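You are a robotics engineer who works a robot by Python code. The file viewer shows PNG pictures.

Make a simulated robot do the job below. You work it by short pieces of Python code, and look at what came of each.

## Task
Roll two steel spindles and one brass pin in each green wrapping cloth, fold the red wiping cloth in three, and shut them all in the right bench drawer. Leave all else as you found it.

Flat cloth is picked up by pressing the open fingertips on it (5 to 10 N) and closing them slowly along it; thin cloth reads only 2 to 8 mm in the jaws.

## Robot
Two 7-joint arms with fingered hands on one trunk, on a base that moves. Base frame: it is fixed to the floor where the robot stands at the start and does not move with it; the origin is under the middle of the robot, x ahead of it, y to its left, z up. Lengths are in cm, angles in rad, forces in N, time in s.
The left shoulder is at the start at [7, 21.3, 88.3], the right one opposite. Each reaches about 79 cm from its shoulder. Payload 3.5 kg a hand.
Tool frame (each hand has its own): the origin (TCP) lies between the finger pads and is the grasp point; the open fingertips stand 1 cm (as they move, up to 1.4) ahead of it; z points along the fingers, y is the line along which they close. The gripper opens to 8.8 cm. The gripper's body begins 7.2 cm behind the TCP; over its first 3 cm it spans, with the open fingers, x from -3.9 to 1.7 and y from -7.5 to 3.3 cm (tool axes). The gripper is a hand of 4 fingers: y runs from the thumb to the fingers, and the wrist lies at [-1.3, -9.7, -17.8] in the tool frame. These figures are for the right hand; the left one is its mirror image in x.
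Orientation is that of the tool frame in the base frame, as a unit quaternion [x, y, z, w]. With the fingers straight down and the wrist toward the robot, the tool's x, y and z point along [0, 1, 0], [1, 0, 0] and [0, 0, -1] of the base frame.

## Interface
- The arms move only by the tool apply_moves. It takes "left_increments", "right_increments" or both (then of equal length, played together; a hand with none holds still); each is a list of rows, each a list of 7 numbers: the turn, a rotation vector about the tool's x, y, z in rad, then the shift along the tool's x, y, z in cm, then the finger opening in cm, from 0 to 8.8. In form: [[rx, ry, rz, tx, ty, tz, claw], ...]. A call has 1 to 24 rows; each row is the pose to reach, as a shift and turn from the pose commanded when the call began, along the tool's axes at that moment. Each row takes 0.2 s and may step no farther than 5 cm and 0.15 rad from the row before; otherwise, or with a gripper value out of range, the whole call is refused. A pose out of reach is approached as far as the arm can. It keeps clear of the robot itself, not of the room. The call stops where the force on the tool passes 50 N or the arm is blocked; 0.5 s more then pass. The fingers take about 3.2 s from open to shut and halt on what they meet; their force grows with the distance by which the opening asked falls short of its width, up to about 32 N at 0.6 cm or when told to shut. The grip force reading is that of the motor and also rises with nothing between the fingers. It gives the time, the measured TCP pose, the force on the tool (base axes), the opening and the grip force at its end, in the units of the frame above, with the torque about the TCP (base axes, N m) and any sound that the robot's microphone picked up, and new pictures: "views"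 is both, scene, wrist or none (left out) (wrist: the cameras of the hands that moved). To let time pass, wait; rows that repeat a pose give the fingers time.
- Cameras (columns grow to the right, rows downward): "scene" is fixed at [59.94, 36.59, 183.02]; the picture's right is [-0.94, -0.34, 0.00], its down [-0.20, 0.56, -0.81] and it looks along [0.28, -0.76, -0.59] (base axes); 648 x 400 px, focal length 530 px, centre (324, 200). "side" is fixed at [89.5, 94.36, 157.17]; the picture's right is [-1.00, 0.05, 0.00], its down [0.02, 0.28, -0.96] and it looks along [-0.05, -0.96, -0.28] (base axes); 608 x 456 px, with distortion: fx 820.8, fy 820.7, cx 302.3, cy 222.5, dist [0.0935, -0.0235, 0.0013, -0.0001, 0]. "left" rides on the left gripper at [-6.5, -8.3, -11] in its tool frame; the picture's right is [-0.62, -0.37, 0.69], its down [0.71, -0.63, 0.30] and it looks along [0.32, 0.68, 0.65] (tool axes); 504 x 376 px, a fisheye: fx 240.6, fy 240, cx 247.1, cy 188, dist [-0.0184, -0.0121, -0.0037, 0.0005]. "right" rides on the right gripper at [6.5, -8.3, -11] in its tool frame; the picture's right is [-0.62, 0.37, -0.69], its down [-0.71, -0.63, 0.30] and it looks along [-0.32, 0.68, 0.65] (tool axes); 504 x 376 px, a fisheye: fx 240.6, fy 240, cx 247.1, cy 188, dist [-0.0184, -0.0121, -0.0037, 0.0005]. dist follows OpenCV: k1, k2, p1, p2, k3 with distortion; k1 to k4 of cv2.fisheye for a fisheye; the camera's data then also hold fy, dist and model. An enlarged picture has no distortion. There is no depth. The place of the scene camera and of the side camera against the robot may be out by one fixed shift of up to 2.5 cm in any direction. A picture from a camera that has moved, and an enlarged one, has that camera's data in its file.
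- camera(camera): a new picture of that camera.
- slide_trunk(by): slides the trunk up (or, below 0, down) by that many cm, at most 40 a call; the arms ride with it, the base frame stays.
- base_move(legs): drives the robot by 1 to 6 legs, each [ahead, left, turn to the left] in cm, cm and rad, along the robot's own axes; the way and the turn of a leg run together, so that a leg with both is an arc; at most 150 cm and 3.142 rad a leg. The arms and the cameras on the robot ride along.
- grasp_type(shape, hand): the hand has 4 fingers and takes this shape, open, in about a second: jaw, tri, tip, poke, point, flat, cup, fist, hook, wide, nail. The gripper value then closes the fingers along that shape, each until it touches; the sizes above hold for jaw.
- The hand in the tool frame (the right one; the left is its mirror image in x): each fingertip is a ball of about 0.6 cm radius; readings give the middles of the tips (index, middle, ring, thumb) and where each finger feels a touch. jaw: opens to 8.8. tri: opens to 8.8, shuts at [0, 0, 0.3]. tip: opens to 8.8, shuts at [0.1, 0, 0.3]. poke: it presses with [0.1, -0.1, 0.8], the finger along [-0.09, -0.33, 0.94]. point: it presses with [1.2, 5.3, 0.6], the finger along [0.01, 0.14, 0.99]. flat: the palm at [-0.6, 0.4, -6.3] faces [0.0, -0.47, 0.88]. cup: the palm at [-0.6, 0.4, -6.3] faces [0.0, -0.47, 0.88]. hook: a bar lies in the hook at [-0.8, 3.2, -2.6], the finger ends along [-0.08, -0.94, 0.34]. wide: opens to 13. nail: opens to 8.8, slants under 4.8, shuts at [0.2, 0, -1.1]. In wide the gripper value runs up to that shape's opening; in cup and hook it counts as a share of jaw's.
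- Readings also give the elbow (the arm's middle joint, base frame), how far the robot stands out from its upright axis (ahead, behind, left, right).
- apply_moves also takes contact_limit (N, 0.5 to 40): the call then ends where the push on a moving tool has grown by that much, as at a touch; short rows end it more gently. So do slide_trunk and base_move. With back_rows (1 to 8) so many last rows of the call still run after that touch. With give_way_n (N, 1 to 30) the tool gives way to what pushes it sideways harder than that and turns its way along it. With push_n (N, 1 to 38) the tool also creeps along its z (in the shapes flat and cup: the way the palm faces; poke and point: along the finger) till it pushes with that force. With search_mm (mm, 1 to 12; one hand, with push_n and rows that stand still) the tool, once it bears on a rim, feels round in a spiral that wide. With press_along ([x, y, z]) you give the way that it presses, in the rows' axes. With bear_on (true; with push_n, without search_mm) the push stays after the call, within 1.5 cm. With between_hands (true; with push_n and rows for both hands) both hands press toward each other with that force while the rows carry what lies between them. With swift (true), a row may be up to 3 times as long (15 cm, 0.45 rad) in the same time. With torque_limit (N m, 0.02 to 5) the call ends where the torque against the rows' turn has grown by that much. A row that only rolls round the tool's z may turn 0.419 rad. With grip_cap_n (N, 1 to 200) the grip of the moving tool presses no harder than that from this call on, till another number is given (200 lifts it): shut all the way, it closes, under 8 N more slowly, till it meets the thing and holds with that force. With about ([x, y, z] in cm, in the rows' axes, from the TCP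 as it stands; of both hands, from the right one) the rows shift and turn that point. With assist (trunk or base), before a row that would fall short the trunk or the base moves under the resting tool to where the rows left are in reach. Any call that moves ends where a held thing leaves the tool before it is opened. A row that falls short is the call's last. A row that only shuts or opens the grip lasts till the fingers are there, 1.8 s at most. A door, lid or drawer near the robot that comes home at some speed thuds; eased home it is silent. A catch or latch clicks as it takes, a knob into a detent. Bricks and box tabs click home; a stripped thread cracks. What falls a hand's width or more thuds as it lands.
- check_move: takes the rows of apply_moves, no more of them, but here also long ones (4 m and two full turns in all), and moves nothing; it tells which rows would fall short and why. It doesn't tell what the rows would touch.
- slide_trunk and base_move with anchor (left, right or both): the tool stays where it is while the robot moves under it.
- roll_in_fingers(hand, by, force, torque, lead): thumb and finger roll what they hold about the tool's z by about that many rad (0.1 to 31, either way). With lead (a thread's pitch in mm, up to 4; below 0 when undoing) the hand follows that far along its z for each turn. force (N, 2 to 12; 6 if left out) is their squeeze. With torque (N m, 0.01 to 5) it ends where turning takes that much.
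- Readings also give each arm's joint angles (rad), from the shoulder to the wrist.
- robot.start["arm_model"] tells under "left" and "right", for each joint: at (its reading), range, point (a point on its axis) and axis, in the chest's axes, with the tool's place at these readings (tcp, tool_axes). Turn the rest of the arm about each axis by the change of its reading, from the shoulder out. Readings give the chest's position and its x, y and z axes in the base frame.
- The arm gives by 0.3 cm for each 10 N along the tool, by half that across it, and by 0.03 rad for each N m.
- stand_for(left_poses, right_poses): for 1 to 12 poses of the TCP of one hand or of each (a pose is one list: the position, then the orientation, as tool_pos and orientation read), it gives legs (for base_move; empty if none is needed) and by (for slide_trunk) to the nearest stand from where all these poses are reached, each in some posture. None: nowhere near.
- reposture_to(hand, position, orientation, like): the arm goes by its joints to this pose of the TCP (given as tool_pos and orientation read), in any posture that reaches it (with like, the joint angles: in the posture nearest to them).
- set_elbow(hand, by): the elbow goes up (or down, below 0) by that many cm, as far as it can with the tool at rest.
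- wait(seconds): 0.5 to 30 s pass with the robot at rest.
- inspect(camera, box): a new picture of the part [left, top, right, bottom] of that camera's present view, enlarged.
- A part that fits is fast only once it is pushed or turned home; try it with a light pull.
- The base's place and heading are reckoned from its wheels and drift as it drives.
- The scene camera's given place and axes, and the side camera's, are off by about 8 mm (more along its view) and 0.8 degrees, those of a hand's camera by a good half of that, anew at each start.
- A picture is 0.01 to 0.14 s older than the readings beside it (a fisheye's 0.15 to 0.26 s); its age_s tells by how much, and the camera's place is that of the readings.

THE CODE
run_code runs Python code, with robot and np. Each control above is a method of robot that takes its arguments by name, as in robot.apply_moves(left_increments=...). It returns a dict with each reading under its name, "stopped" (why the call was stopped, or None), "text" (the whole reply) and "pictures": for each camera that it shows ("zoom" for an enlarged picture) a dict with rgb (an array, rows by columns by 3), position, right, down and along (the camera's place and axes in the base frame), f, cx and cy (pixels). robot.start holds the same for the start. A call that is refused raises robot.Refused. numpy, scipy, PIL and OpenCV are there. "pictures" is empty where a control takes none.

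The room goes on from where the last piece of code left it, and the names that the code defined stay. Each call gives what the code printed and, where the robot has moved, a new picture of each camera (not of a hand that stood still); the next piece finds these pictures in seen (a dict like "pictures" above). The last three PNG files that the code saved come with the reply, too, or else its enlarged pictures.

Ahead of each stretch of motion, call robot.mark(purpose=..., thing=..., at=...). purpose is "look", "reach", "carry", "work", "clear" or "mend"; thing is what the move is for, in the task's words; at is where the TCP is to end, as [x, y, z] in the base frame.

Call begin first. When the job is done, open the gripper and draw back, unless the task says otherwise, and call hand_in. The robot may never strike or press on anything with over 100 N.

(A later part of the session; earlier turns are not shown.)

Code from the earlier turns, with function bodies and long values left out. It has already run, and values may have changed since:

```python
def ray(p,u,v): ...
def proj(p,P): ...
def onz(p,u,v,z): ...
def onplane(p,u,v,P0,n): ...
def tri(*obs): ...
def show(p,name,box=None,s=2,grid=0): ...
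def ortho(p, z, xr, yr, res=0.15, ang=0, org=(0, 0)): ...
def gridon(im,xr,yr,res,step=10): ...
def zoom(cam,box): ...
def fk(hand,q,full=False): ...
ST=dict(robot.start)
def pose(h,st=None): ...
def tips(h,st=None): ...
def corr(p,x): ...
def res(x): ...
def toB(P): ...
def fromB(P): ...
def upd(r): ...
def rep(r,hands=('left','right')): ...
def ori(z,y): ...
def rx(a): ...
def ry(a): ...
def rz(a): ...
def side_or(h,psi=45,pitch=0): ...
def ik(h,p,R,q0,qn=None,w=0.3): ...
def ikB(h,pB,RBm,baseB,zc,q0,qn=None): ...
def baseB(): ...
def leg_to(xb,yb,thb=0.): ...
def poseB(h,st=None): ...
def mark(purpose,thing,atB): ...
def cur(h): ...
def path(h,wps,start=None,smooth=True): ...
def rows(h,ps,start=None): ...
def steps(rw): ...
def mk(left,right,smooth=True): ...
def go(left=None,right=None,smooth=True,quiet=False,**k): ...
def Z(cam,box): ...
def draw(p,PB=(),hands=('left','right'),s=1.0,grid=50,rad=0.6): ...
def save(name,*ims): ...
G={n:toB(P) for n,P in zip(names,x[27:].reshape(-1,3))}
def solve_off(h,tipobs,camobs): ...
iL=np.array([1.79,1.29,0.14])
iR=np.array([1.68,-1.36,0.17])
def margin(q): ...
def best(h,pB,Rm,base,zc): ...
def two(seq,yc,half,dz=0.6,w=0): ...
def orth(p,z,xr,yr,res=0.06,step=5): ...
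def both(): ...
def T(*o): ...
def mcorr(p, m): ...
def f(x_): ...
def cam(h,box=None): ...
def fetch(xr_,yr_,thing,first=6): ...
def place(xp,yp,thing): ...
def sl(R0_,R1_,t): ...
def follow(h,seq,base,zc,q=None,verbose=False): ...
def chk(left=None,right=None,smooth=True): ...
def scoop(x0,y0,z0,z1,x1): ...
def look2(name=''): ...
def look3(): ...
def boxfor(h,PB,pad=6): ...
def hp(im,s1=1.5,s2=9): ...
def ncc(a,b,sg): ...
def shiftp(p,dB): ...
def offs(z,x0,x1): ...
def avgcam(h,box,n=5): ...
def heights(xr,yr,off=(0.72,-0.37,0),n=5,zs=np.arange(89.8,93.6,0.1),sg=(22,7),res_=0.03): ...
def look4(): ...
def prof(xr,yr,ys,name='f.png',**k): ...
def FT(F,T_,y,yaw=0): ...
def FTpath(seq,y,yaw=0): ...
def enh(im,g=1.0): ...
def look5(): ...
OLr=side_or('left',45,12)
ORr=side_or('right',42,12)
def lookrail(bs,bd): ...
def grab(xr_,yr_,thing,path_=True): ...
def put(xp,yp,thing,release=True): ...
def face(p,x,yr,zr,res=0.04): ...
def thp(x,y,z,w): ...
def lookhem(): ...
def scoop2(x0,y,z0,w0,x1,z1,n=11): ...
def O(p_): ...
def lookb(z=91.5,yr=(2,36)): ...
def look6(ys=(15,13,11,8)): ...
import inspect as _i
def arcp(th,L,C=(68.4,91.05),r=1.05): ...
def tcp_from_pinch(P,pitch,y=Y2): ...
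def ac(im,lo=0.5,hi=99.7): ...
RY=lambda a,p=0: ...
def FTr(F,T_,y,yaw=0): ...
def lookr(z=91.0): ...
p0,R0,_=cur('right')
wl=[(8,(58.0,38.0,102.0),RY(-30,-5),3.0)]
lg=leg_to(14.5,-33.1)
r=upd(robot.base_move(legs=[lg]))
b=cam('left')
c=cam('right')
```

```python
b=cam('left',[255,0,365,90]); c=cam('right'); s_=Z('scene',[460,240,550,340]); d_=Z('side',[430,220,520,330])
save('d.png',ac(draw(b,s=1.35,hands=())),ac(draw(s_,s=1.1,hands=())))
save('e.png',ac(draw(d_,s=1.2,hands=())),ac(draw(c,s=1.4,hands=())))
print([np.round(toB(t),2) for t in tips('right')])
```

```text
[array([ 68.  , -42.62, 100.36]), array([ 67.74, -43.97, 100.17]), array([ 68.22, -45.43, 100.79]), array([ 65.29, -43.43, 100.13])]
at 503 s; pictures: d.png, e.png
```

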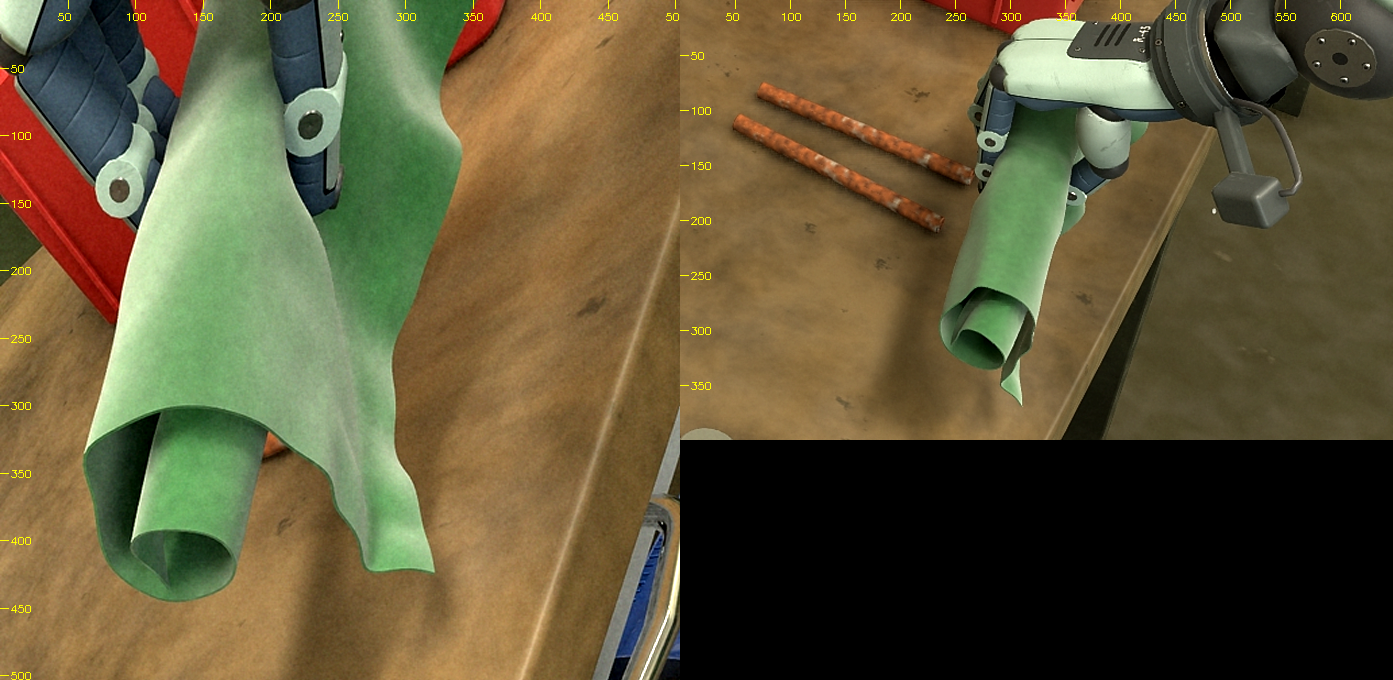

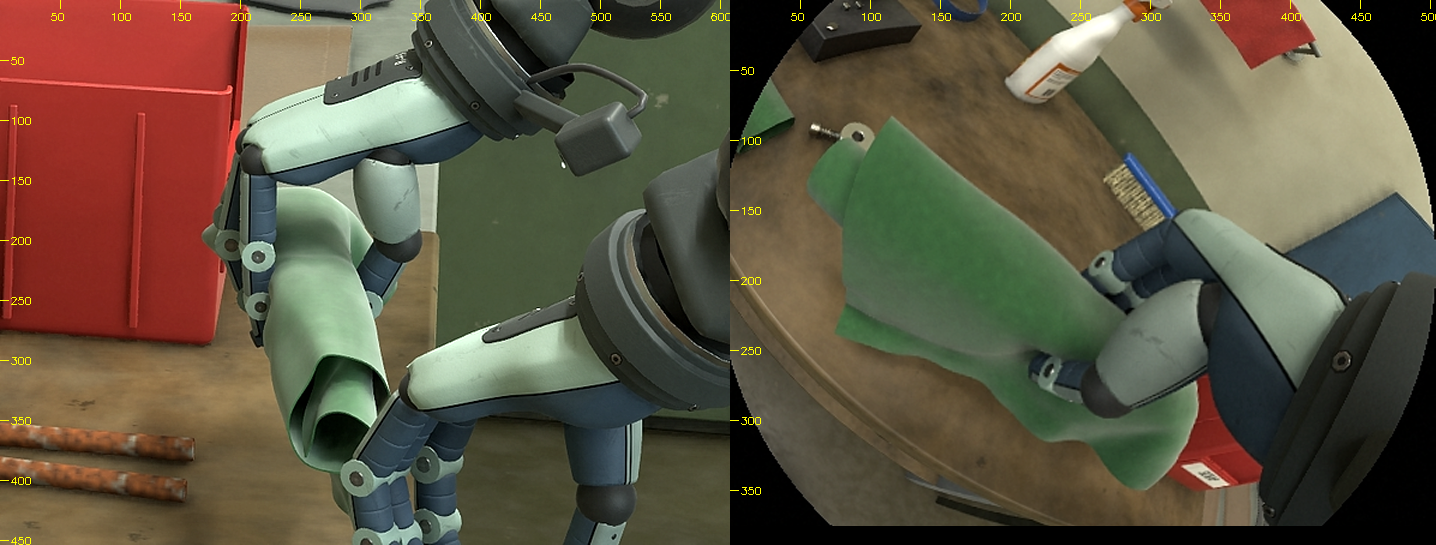

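```python
yy=-42.3
wr=[(5,(72.0,yy,97.6),RY(0,-24),0),(2,(71.6,yy,95.6),RY(0,-25),0),(3,(68.8,yy,94.0),RY(0,-20),0),(3,(66.2,yy,92.9),RY(0,-9),0),(2,(65.3,yy,92.2),RY(0,-2),0)]
chk(right=wr)
mark('carry','green wrapping cloth',(65.2,yy,91.4))
r=go(right=wr)
b=cam('left',[255,10,385,120]); c=cam('right'); s_=Z('scene',[450,250,550,350])
save('d.png',ac(draw(b,s=1.35,hands=())),ac(draw(s_,s=1.1,hands=()))); save('e.png',ac(draw(c,s=1.4,hands=())))
```

```text
{'right_increments': (15, (1.64, 0.064))} ['every row is in reach']
t 506.6 stopped: None
right B [ 65.28 -42.04  92.23] z [ 0.03 -0.01 -1.  ] y [1.   0.   0.03] F [ 0.02 -1.14 -7.  ] w 0.65 gf 32.3 q [ 1.73  0.33  1.01  1.85  0.97  0.67 -0.12]
right_touch [[0.73, 0.92, -1.66], [-0.97, -0.13, 0.09], None, [-0.17, -2.2, -2.1]]
['right_touch: [[0.73, 0.92, -1.66], [-0.97, -0.13, 0.09], -, [-0.17, -2.2, -2.1]]']
at 507 s; pictures: scene, right, side, d.png, e.png
```

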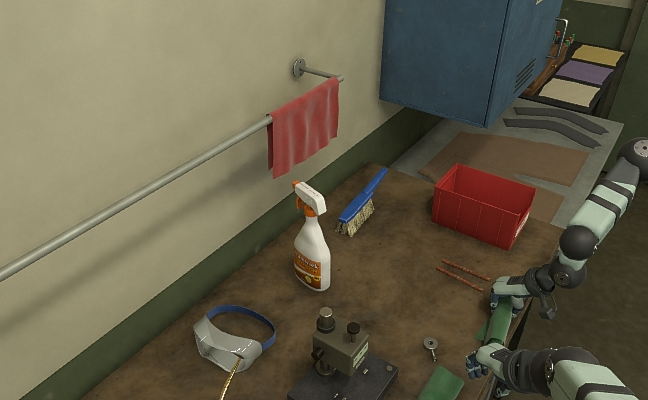

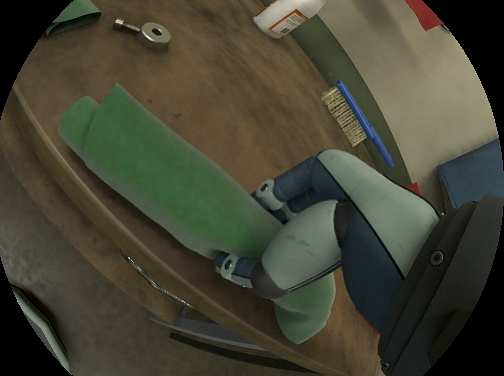

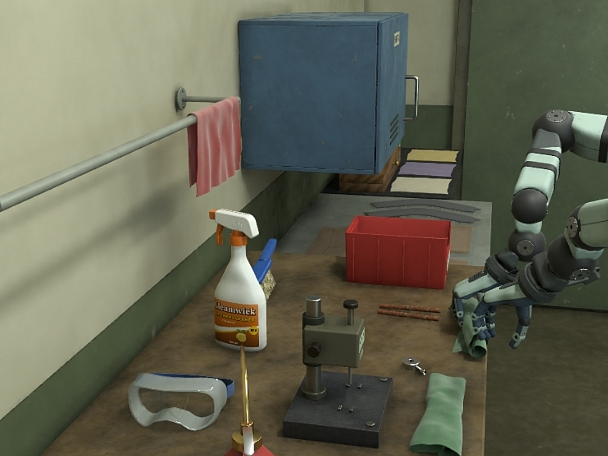

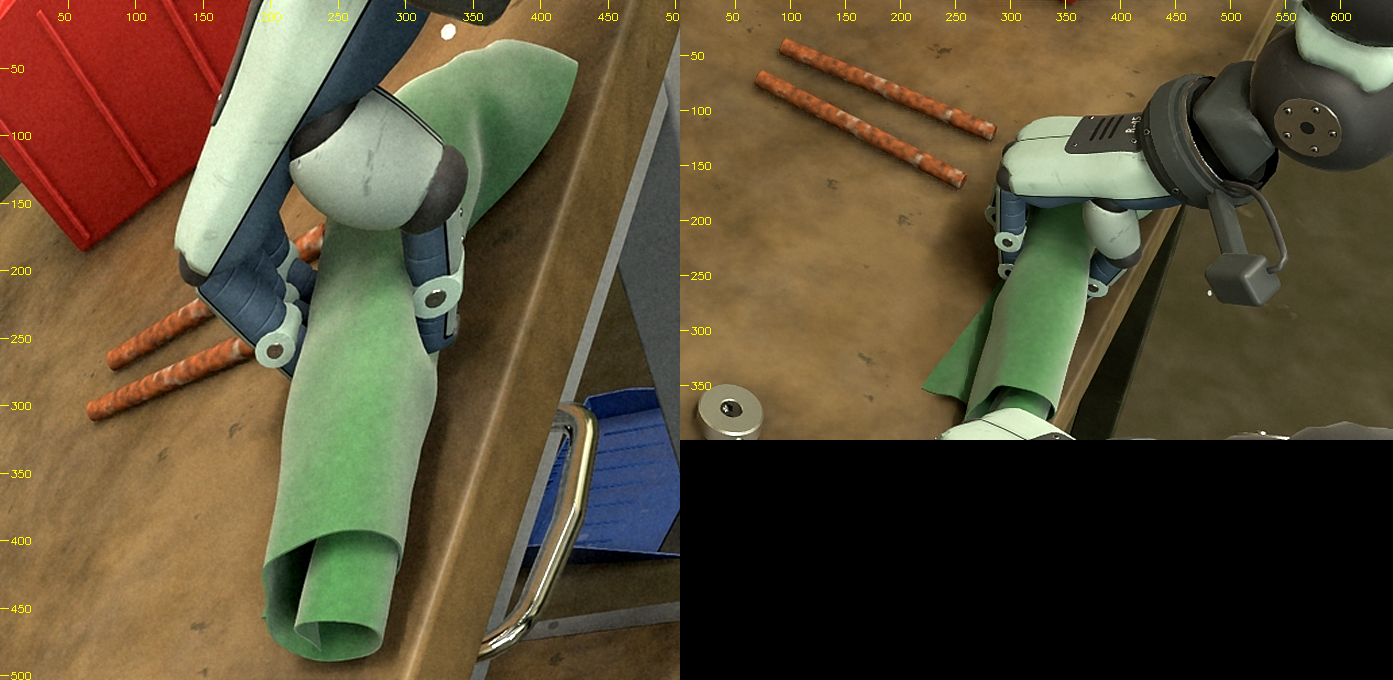

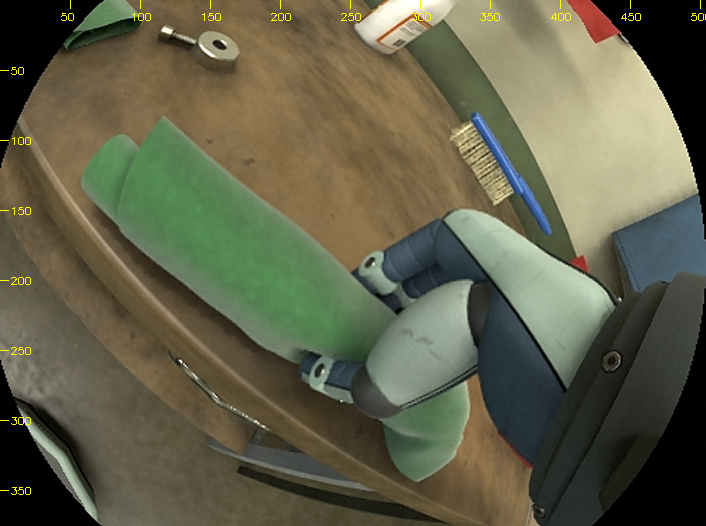

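```python
mark('carry','green wrapping cloth',(66.9,yy,91.3))
r=go(right=[(2,(66.8,yy,92.0),RY(0,0),0),(3,(66.9,yy,91.0),RY(0,0),0)],smooth=False,contact_limit=3)
p0,R0,_=cur('right')
mark('clear','green wrapping cloth',p0+[0,0,6])
r=go(right=[(1,p0,RY(0,0),1.0),(12,p0,RY(0,0),6.8)],smooth=False)
print([np.round(toB(t),2) for t in tips('right')])
b=cam('left',[255,10,385,120]); c=cam('right'); s_=Z('scene',[450,250,550,350])
save('d.png',ac(draw(b,s=1.35,hands=())),ac(draw(s_,s=1.1,hands=()))); save('e.png',ac(draw(c,s=1.4,hands=())),orth(c,91.5,(56,78),(-58,-24),0.05))
```

```text
t 509.0 stopped: stopped in row 5 (right hand): the force on the tool changed by as much as was asked; the commanded pose now lies on the row's line, as far along as the tool got
right B [ 66.85 -42.24  91.21] z [ 0.01  0.   -1.  ] y [1.   0.   0.01] F [-0.75 -1.36 -6.8 ] w 0.61 gf 32.5 q [ 1.7   0.34  1.01  1.76  0.9   0.62 -0.23]
right_touch [[0.71, 0.89, -1.58], [-0.91, -0.25, 0.08], None, [-0.2, -2.2, -2.01]]
['right_touch: [[0.71, 0.89, -1.58], [-0.91, -0.25, 0.08], -, [-0.2, -2.2, -2.01]]']
t 512.8 stopped: None
right B [ 66.88 -42.22  91.23] z [-0.01  0.   -1.  ] y [ 1.   -0.01 -0.01] F [-0.47 -1.6  -0.9 ] w 6.83 gf 0.0 q [ 1.7   0.34  1.02  1.75  0.91  0.6  -0.22]
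[array([ 70.86, -41.76,  90.79]), array([ 70.94, -43.16,  90.93]), array([ 70.89, -44.6 ,  91.16]), array([ 62.72, -42.12,  91.02])]
at 513 s; pictures: scene, right, side, d.png, e.png
```

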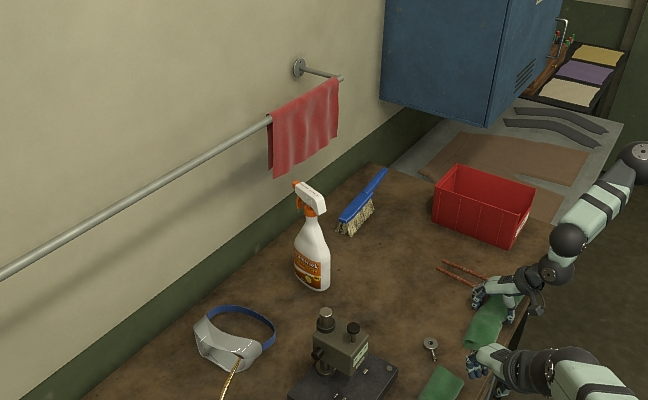

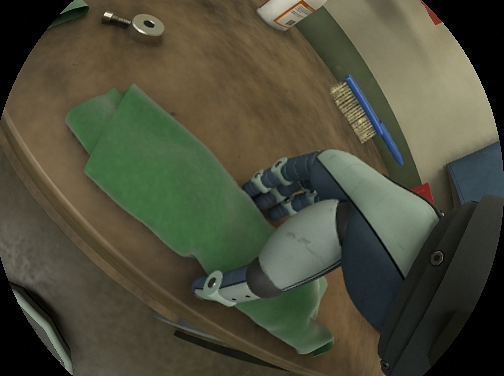

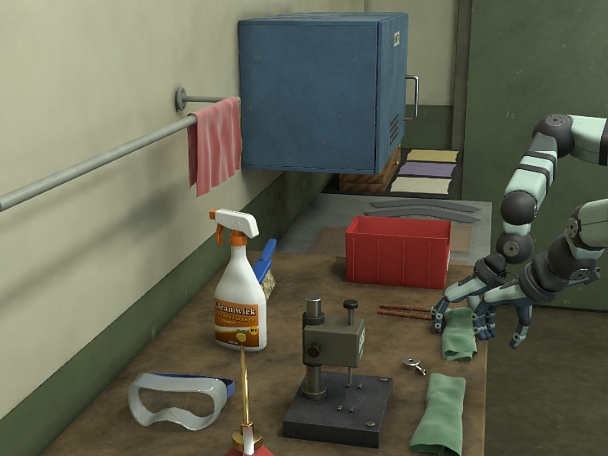

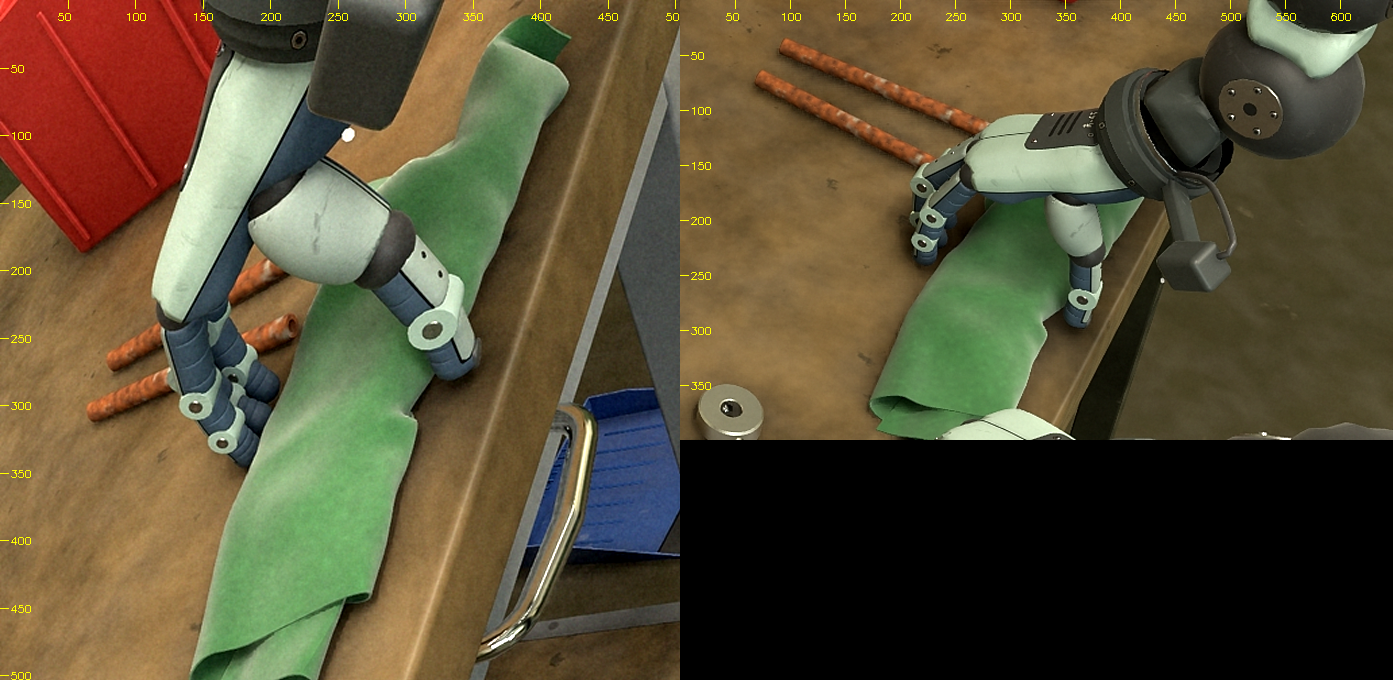

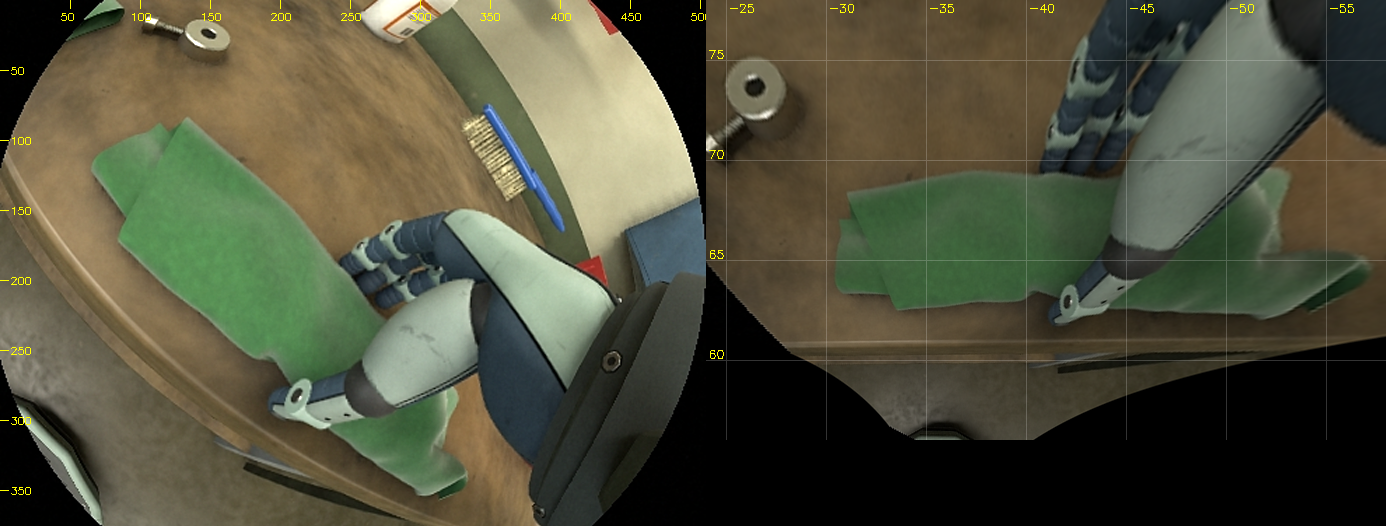

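```python
import linecache
keys=[k for k in linecache.cache if k.startswith('code')]
keys.sort(key=lambda s:int(s[4:]))
print(len(keys),keys[:3],keys[-3:])
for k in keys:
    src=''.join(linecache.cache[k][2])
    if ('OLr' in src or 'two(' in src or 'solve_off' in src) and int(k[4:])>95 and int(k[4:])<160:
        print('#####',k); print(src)
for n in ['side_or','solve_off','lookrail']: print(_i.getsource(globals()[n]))
```

```text
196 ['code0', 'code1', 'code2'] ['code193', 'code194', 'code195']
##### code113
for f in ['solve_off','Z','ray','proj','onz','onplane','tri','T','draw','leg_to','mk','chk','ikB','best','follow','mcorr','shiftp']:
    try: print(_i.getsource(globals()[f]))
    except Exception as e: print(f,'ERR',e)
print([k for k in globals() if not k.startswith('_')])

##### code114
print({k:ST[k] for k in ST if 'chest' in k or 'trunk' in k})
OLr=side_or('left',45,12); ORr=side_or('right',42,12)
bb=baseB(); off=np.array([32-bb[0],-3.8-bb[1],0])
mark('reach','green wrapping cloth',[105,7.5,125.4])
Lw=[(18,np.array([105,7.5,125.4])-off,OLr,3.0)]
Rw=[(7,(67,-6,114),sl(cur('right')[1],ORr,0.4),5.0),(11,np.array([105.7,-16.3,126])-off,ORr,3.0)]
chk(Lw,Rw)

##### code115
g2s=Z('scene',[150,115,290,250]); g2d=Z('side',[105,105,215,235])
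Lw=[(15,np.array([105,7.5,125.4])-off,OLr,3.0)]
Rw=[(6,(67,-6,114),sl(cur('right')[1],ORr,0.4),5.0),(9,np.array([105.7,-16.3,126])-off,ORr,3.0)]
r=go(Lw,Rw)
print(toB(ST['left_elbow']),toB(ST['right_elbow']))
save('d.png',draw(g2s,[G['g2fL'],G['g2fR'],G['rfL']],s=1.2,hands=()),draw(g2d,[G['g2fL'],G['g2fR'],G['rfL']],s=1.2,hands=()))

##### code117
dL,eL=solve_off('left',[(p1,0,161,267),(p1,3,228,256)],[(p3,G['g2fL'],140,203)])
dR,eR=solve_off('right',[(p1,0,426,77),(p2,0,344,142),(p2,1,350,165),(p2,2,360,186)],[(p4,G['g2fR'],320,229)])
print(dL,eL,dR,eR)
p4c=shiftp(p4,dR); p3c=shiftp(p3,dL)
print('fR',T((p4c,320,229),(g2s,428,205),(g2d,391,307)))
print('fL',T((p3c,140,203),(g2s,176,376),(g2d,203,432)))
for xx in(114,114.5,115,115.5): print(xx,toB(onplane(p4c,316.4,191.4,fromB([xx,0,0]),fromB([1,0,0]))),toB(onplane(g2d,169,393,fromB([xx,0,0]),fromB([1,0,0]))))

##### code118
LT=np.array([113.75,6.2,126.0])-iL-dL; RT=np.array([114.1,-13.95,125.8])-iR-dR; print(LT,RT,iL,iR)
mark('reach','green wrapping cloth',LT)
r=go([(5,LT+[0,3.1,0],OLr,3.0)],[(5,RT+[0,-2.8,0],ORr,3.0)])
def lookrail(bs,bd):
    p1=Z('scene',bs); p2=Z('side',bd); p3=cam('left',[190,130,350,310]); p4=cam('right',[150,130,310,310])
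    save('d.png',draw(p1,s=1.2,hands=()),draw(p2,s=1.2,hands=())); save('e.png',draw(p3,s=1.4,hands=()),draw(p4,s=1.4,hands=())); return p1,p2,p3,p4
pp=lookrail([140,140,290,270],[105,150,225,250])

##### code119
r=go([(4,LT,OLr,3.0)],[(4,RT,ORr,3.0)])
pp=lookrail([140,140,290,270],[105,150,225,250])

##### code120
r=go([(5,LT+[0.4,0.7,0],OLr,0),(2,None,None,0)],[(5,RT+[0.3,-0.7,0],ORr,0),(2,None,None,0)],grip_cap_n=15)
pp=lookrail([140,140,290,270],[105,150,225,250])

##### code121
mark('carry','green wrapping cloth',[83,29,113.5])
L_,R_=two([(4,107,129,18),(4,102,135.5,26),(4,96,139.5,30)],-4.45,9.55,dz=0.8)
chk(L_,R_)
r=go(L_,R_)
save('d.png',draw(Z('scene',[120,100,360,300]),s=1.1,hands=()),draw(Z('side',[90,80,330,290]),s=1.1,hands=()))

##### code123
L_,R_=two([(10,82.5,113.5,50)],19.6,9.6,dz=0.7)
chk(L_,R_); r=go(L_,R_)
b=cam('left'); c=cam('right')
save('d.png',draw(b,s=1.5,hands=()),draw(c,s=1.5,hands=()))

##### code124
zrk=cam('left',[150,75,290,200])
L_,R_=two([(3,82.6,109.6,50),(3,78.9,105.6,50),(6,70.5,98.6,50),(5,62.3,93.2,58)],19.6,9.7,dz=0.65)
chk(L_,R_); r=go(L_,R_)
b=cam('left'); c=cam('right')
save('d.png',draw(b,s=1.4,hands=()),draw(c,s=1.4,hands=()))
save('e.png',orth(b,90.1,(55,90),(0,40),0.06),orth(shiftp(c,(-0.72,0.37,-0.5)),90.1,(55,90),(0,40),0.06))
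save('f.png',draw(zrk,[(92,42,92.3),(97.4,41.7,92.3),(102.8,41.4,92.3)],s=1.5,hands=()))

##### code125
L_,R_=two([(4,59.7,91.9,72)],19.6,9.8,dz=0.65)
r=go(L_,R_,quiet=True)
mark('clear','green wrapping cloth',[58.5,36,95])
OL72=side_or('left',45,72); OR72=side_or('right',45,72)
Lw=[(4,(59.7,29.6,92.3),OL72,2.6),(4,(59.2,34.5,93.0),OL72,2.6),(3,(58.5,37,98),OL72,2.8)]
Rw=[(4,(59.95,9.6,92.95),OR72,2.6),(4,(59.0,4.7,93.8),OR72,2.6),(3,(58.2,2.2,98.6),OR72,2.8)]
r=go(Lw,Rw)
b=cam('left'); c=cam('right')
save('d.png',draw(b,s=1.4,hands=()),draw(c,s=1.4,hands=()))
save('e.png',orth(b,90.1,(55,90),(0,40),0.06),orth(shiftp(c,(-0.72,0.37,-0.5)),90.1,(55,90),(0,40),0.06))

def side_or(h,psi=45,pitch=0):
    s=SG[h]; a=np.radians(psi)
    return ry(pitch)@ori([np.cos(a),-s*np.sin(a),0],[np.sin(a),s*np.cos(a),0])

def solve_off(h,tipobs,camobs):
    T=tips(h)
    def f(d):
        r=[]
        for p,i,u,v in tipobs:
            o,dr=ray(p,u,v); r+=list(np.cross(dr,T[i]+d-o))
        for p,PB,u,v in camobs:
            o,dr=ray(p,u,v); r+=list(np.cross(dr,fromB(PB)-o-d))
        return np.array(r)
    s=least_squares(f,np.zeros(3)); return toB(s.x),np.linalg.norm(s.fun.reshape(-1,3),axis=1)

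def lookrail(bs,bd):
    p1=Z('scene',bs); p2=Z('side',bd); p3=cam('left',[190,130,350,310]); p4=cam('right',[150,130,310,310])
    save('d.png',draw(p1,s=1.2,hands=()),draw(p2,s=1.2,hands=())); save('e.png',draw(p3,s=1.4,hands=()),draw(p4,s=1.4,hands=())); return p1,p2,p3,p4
at 513 s; pictures: none, as the robot has not moved
```

```python
rs=Z('scene',[250,60,360,190]); rd=Z('side',[170,85,255,205])
save('d.png',draw(rs,[G['rfL'],G['rfR']],s=1.2,hands=()),draw(rd,[G['rfL'],G['rfR']],s=1.2,hands=()))
rs2=Z('scene',[255,140,300,190]); rd2=Z('side',[180,160,220,205])
save('e.png',ac(draw(rs2,[G['rfL']],s=1.2,hands=())),ac(draw(rd2,[G['rfL']],s=1.2,hands=())))
print({k:np.round(v,2) for k,v in G.items()},iL,iR,{k:ST[k] for k in ST if 'chest' in k})
```

```text
{'g1fL': array([112.36,  35.34, 124.1 ]), 'g1fR': array([112.63,  12.24, 123.13]), 'g1rL': array([114.26,  35.3 , 124.99]), 'g2fL': array([112.53,   7.64, 123.8 ]), 'g2fR': array([113.08, -15.18, 123.5 ]), 'rfL': array([113.34, -21.24, 121.31]), 'rfR': array([113.08, -44.98, 121.48]), 'oil': array([ 94.79,  10.71, 108.15]), 'die': array([ 74.06, -25.92,  91.03]), 'boltL': array([77.29,  1.89, 93.18]), 'pressFL': array([75.74,  3.09, 90.06]), 'pressFR': array([ 75.91, -14.22,  92.8 ]), 'bc': array([ 61.55, -85.64,  90.05]), 'flange': array([125.85, -46.91, 135.38]), 'cab': array([ 91.24, -91.  , 111.27])} [1.79 1.29 0.14] [ 1.68 -1.36  0.17] {'chest position': [4.66, -36.54, 125.29], 'chest axes': [[0.9596, -0.2815, -0.0031], [0.2815, 0.9596, -0.0009], [0.0033, -0.0001, 1.0]]}
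at 513 s; pictures: d.png, e.png
```

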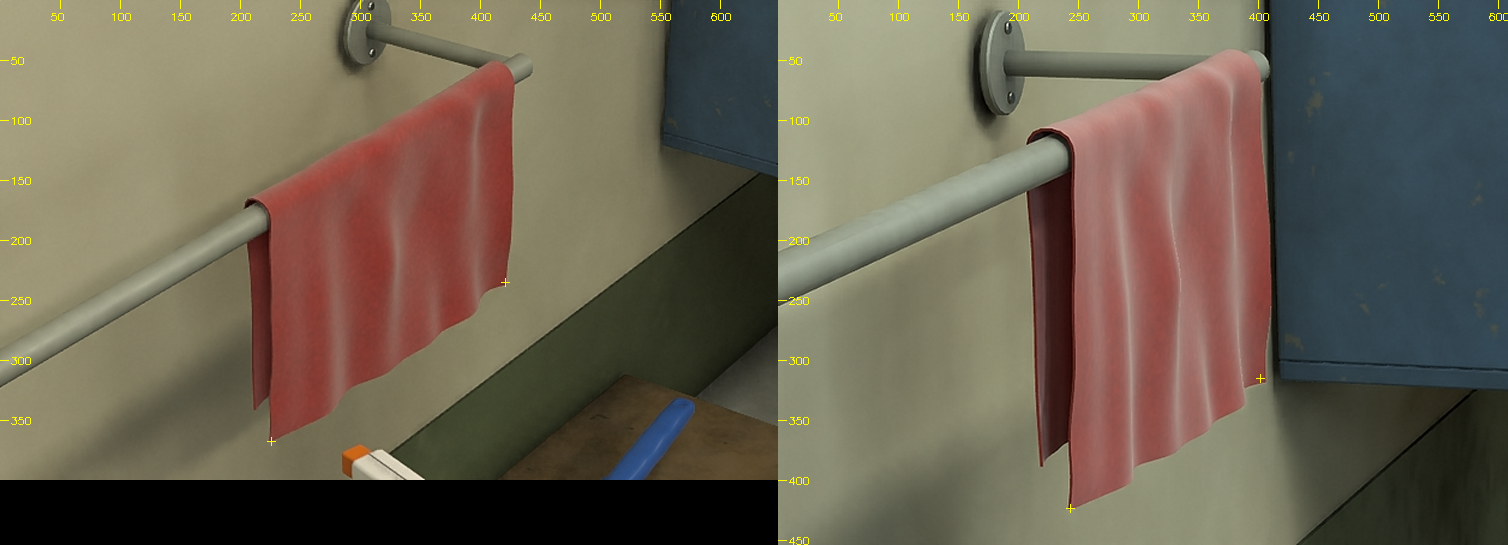

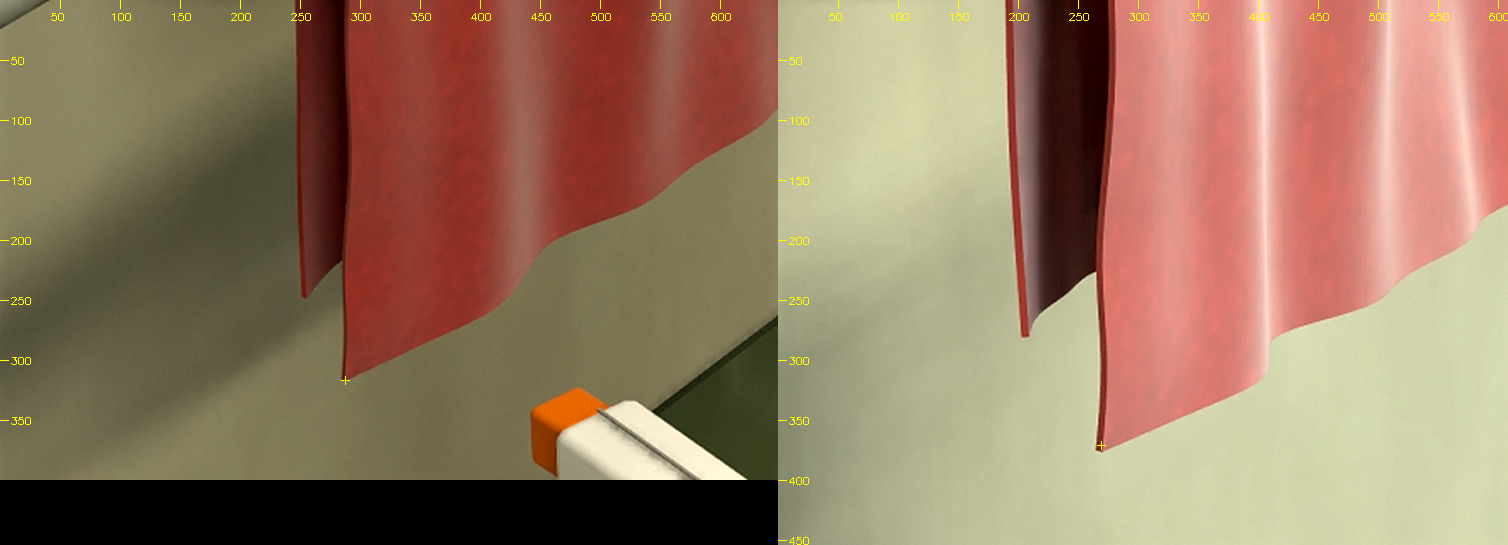

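```python
print('fL',T((rs2,287,316),(rd2,267,375)))
print('bL',T((rs2,253.5,247),(rd2,205,279)))
print('top',T((rs,216,167),(rd,225,107)))
print('fR',T((rs,422,236),(rd,405,318)))
print('topR',T((rs,416,52),(rd,375,42)))
for yy_ in(-21.2,):
    for nm,(u_,v_) in dict(f0=(267,375),f1=(267,230),f2=(276,100),b0=(205,279),b1=(196,150)).items(): print(nm,toB(onplane(rd2,u_,v_,fromB([0,yy_,0]),fromB([0,1,0]))))
bb=baseB(); off=np.array([32-bb[0],-33.1-bb[1],0]); print(bb,off)
PL=np.array([105,-20.6,123.0]); PR=np.array([105.3,-45.6,123.8])
Lw=[(15,PL-off,OLr,3.0)]
p0=cur('right')[0]
Rw=[(3,p0+[0,0,4.5],RY(0,0),6.8),(4,(70,-44,106),sl(RY(0,0),ORr,0.3),5.0),(9,PR-off,ORr,3.0)]
Lw=[(16,PL-off,OLr,3.0)]
chk(Lw,Rw)
```

```text
fL (array([113.43, -21.33, 121.22]), [0.02, 0.02])
bL (array([114.6 , -21.47, 122.91]), [0.03, 0.03])
top (array([113.98, -22.26, 136.31]), [0.01, 0.01])
fR (array([112.94, -45.03, 121.33]), [0.06, 0.06])
topR (array([114.44, -45.86, 136.26]), [0.03, 0.03])
f0 [113.36 -21.2  121.24]
f1 [113.25 -21.2  123.93]
f2 [112.98 -21.2  126.32]
b0 [114.47 -21.2  122.96]
b1 [114.54 -21.2  125.33]
[ 14.17 -33.79  -0.01] [17.83  0.69  0.  ]
{'left_increments': (16, (2.28, 0.119)), 'right_increments': (16, (3.12, 0.13))} ['every row is in reach']
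at 513 s; pictures: scene, side
```

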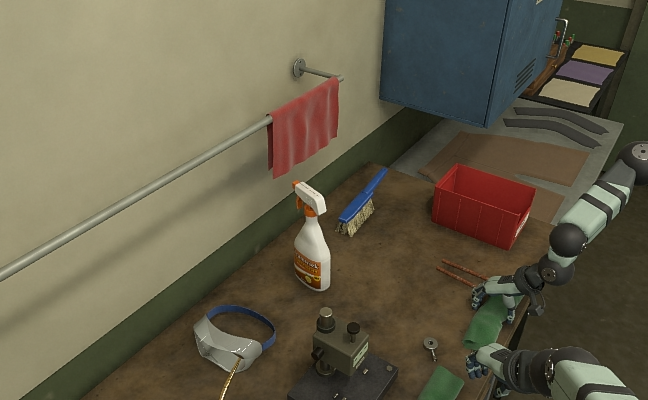

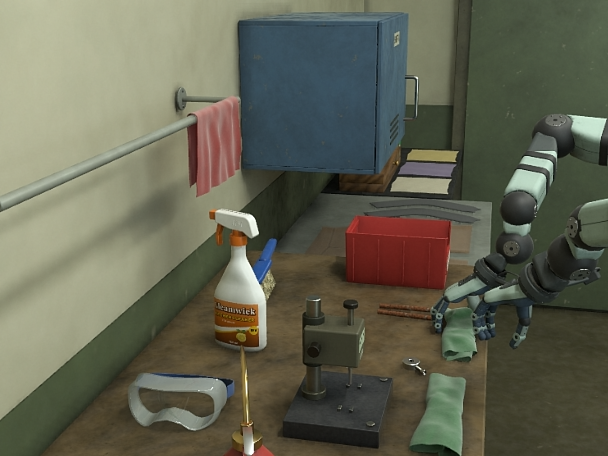

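```python
G['rfL']=np.array([113.4,-21.28,121.25]); G['rfR']=np.array([113.0,-45.0,121.4])
mark('reach','red wiping cloth',PL)
r=go(Lw,Rw)
print(toB(ST['left_elbow']),toB(ST['right_elbow']))
s_=Z('scene',[420,270,550,400]); save('f.png',ac(draw(s_,s=1.1,hands=())))
lg=leg_to(32,-33.1); print(lg)
if r['stopped'] is None and toB(ST['left_elbow'])[2]>112:
    r=upd(robot.base_move(legs=[lg])); rep(r); print(baseB())
p1=Z('scene',[245,100,400,230]); p2=Z('side',[170,110,300,230]); p3=cam('left',[120,100,340,320]); p4=cam('right',[160,100,380,320])
save('d.png',draw(p1,s=1.2),draw(p2,s=1.2)); save('e.png',draw(p3,[G['rfL']],s=1.4,hands=()),draw(p4,[G['rfR']],s=1.4,hands=()))
```

```text
t 517.2 stopped: None
left B [ 87.29 -21.23 122.95] z [ 0.69 -0.71 -0.15] y [ 0.69  0.71 -0.15] F [ 2.23 -1.23 -0.8 ] w 3.06 gf 0.0 q [1.89 0.65 1.19 1.53 0.29 0.61 0.51]
right B [ 87.48 -46.23 123.74] z [ 0.72  0.67 -0.15] y [ 0.66 -0.74 -0.14] F [-0.49 -1.18 -0.8 ] w 2.82 gf 0.0 q [1.78 0.64 1.4  1.52 0.38 0.69 0.42]
[ 45.59   2.97 132.11] [ 46.15 -70.61 130.1 ]
[17.829870319300813, 0.7322395219202099, 0.0050000000000000044]
t 519.5 stopped: None
left B [105.42 -20.25 122.77] z [ 0.7  -0.7  -0.15] y [ 0.69  0.71 -0.15] F [ 2.3 -1.1 -0.4] w 3.06 gf 0.1 q [1.89 0.65 1.19 1.53 0.28 0.61 0.51]
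right B [105.78 -45.22 123.57] z [ 0.72  0.68 -0.15] y [ 0.66 -0.74 -0.14] F [-0.48 -0.87 -1.2 ] w 2.82 gf 0.2 q [1.78 0.64 1.39 1.51 0.38 0.69 0.42]
[ 32.23 -33.16   0.01]
at 520 s; pictures: scene, right, left, side, f.png, d.png, e.png
```

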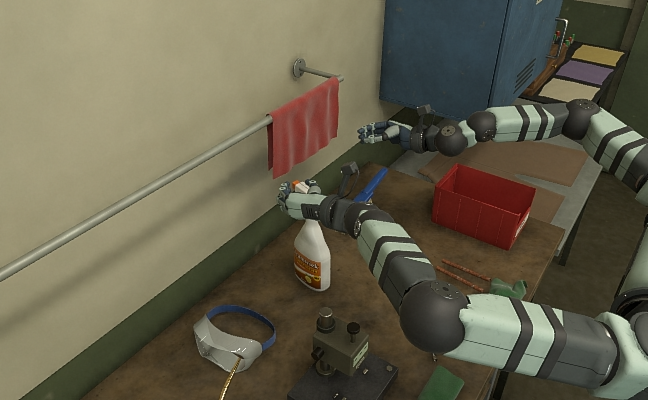

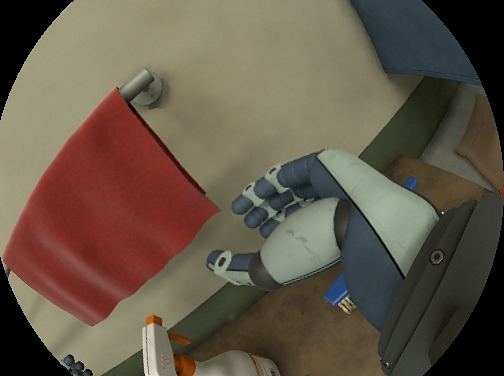

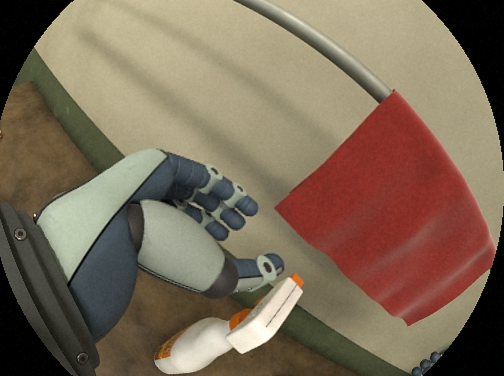

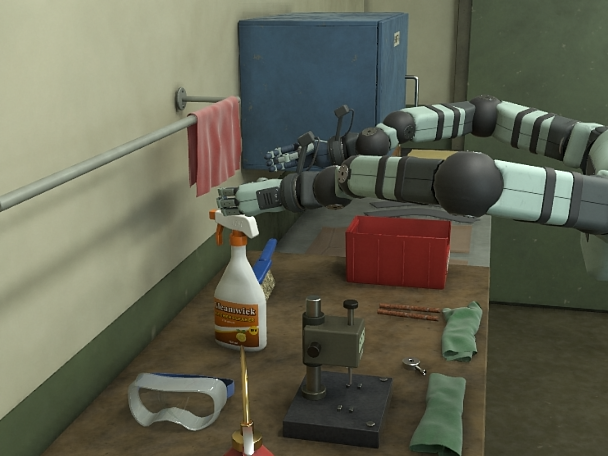

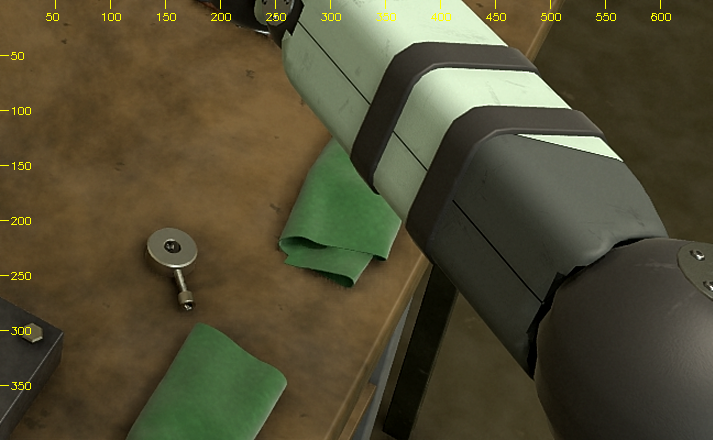

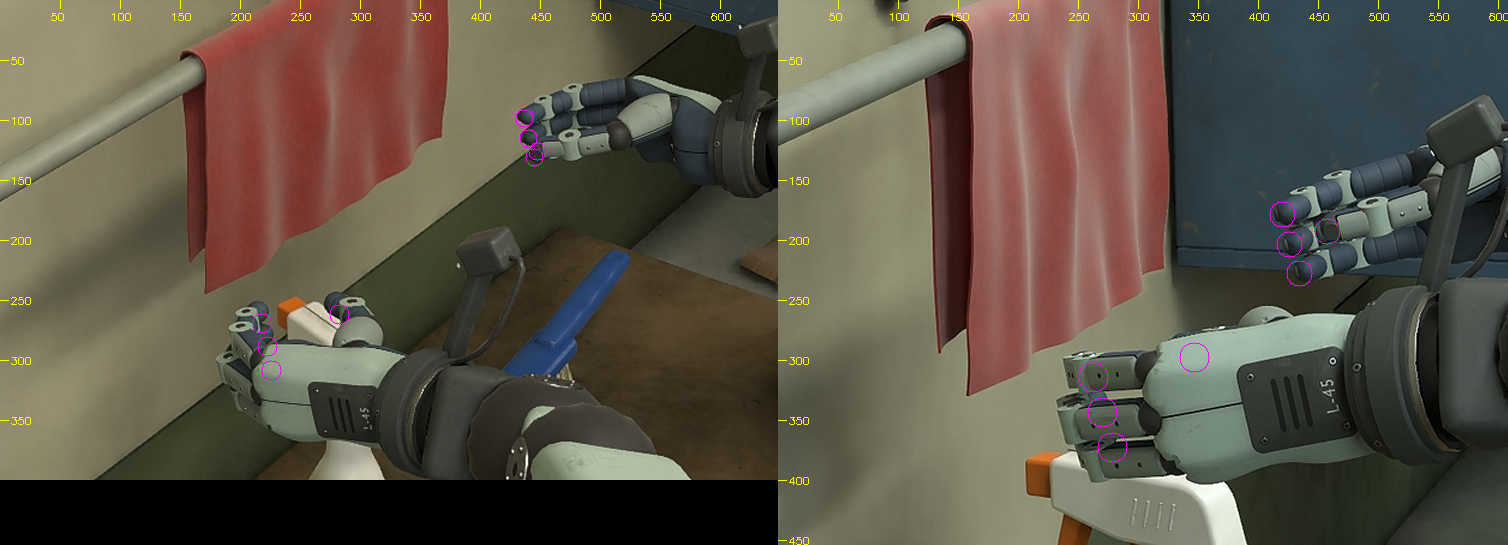

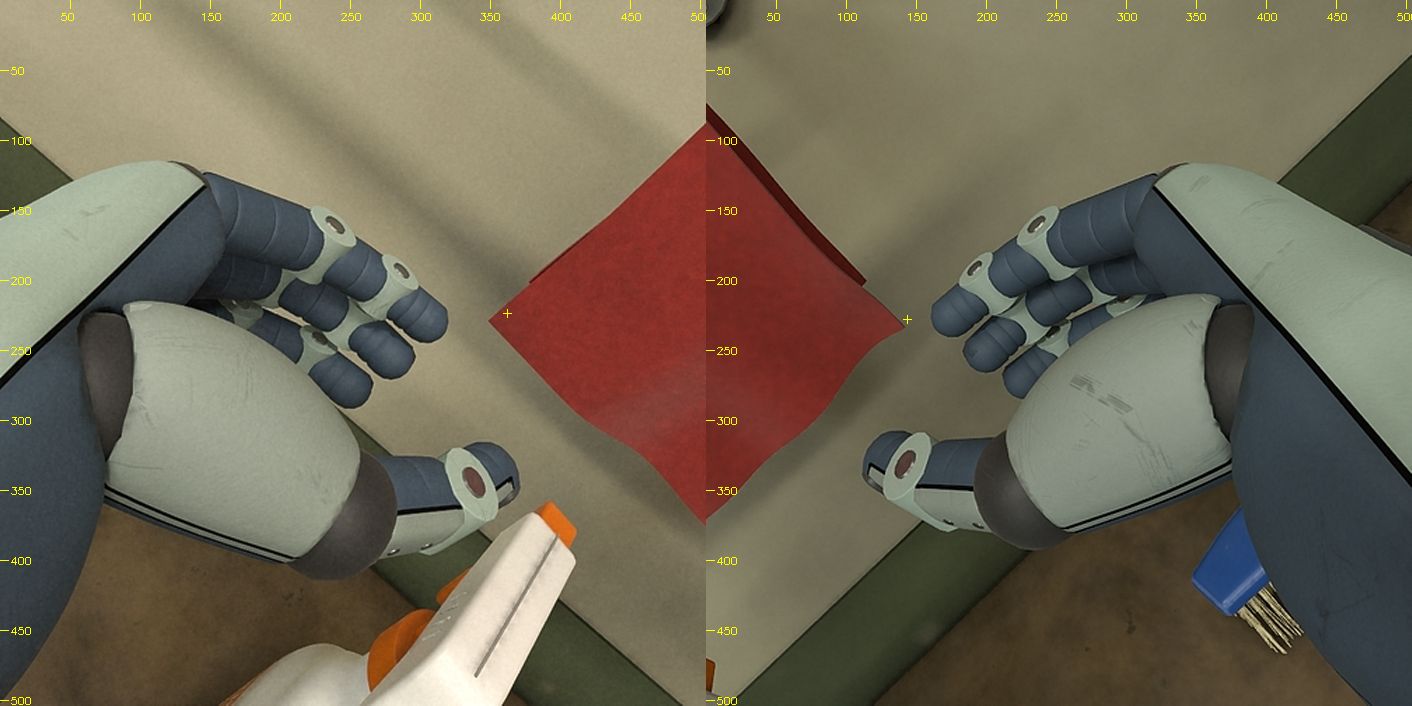

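```python
dL,eL=solve_off('left',[(p1,0,214.5,258.5),(p1,3,277.5,251.5)],[(p3,G['rfL'],349,229)])
dR,eR=solve_off('right',[(p1,0,437,97),(p2,0,421.5,178),(p2,1,426.5,203),(p2,2,435.5,226)],[(p4,G['rfR'],142.5,233.2)])
print(dL,eL,dR,eR)
p4c=shiftp(p4,dR); p3c=shiftp(p3,dL)
print('fR',T((p4c,142.5,233.2),(rs,422,236),(rd,405,318)))
print('fL',T((p3c,349,229),(rs2,287,316),(rd2,267,375)))
print('bL',T((p3c,378,201.5),(rs2,253.5,247),(rd2,205,279)))
for xx in(113.8,114.2,114.6,115,115.5): print(xx,toB(onplane(p4c,114,201.5,fromB([xx,0,0]),fromB([1,0,0]))))
q1=Z('scene',[275,170,335,215]); q2=Z('side',[205,170,265,225])
save('d.png',draw(q1,s=1.2),draw(q2,s=1.2))
q3=cam('left',[330,280,470,370]); q4=cam('right',[0,240,150,376]); save('e.png',draw(q3,s=1.3),draw(q4,s=1.3))
```

```text
[ 0.64 -0.36  0.37] [0.03 0.04 0.02] [ 0.03 -0.21  0.02] [0.04 0.08 0.06 0.04 0.14]
fR (array([112.91, -44.99, 121.33]), [0.04, 0.08, 0.04])
fL (array([113.41, -21.29, 121.24]), [0.02, 0.01, 0.03])
bL (array([114.61, -21.5 , 122.88]), [0.02, 0.04, 0.02])
113.8 [113.8  -45.01 123.26]
114.2 [114.2  -44.97 123.07]
114.6 [114.6  -44.94 122.88]
115 [115.   -44.9  122.69]
115.5 [115.5  -44.86 122.45]
at 520 s; pictures: d.png, e.png
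```

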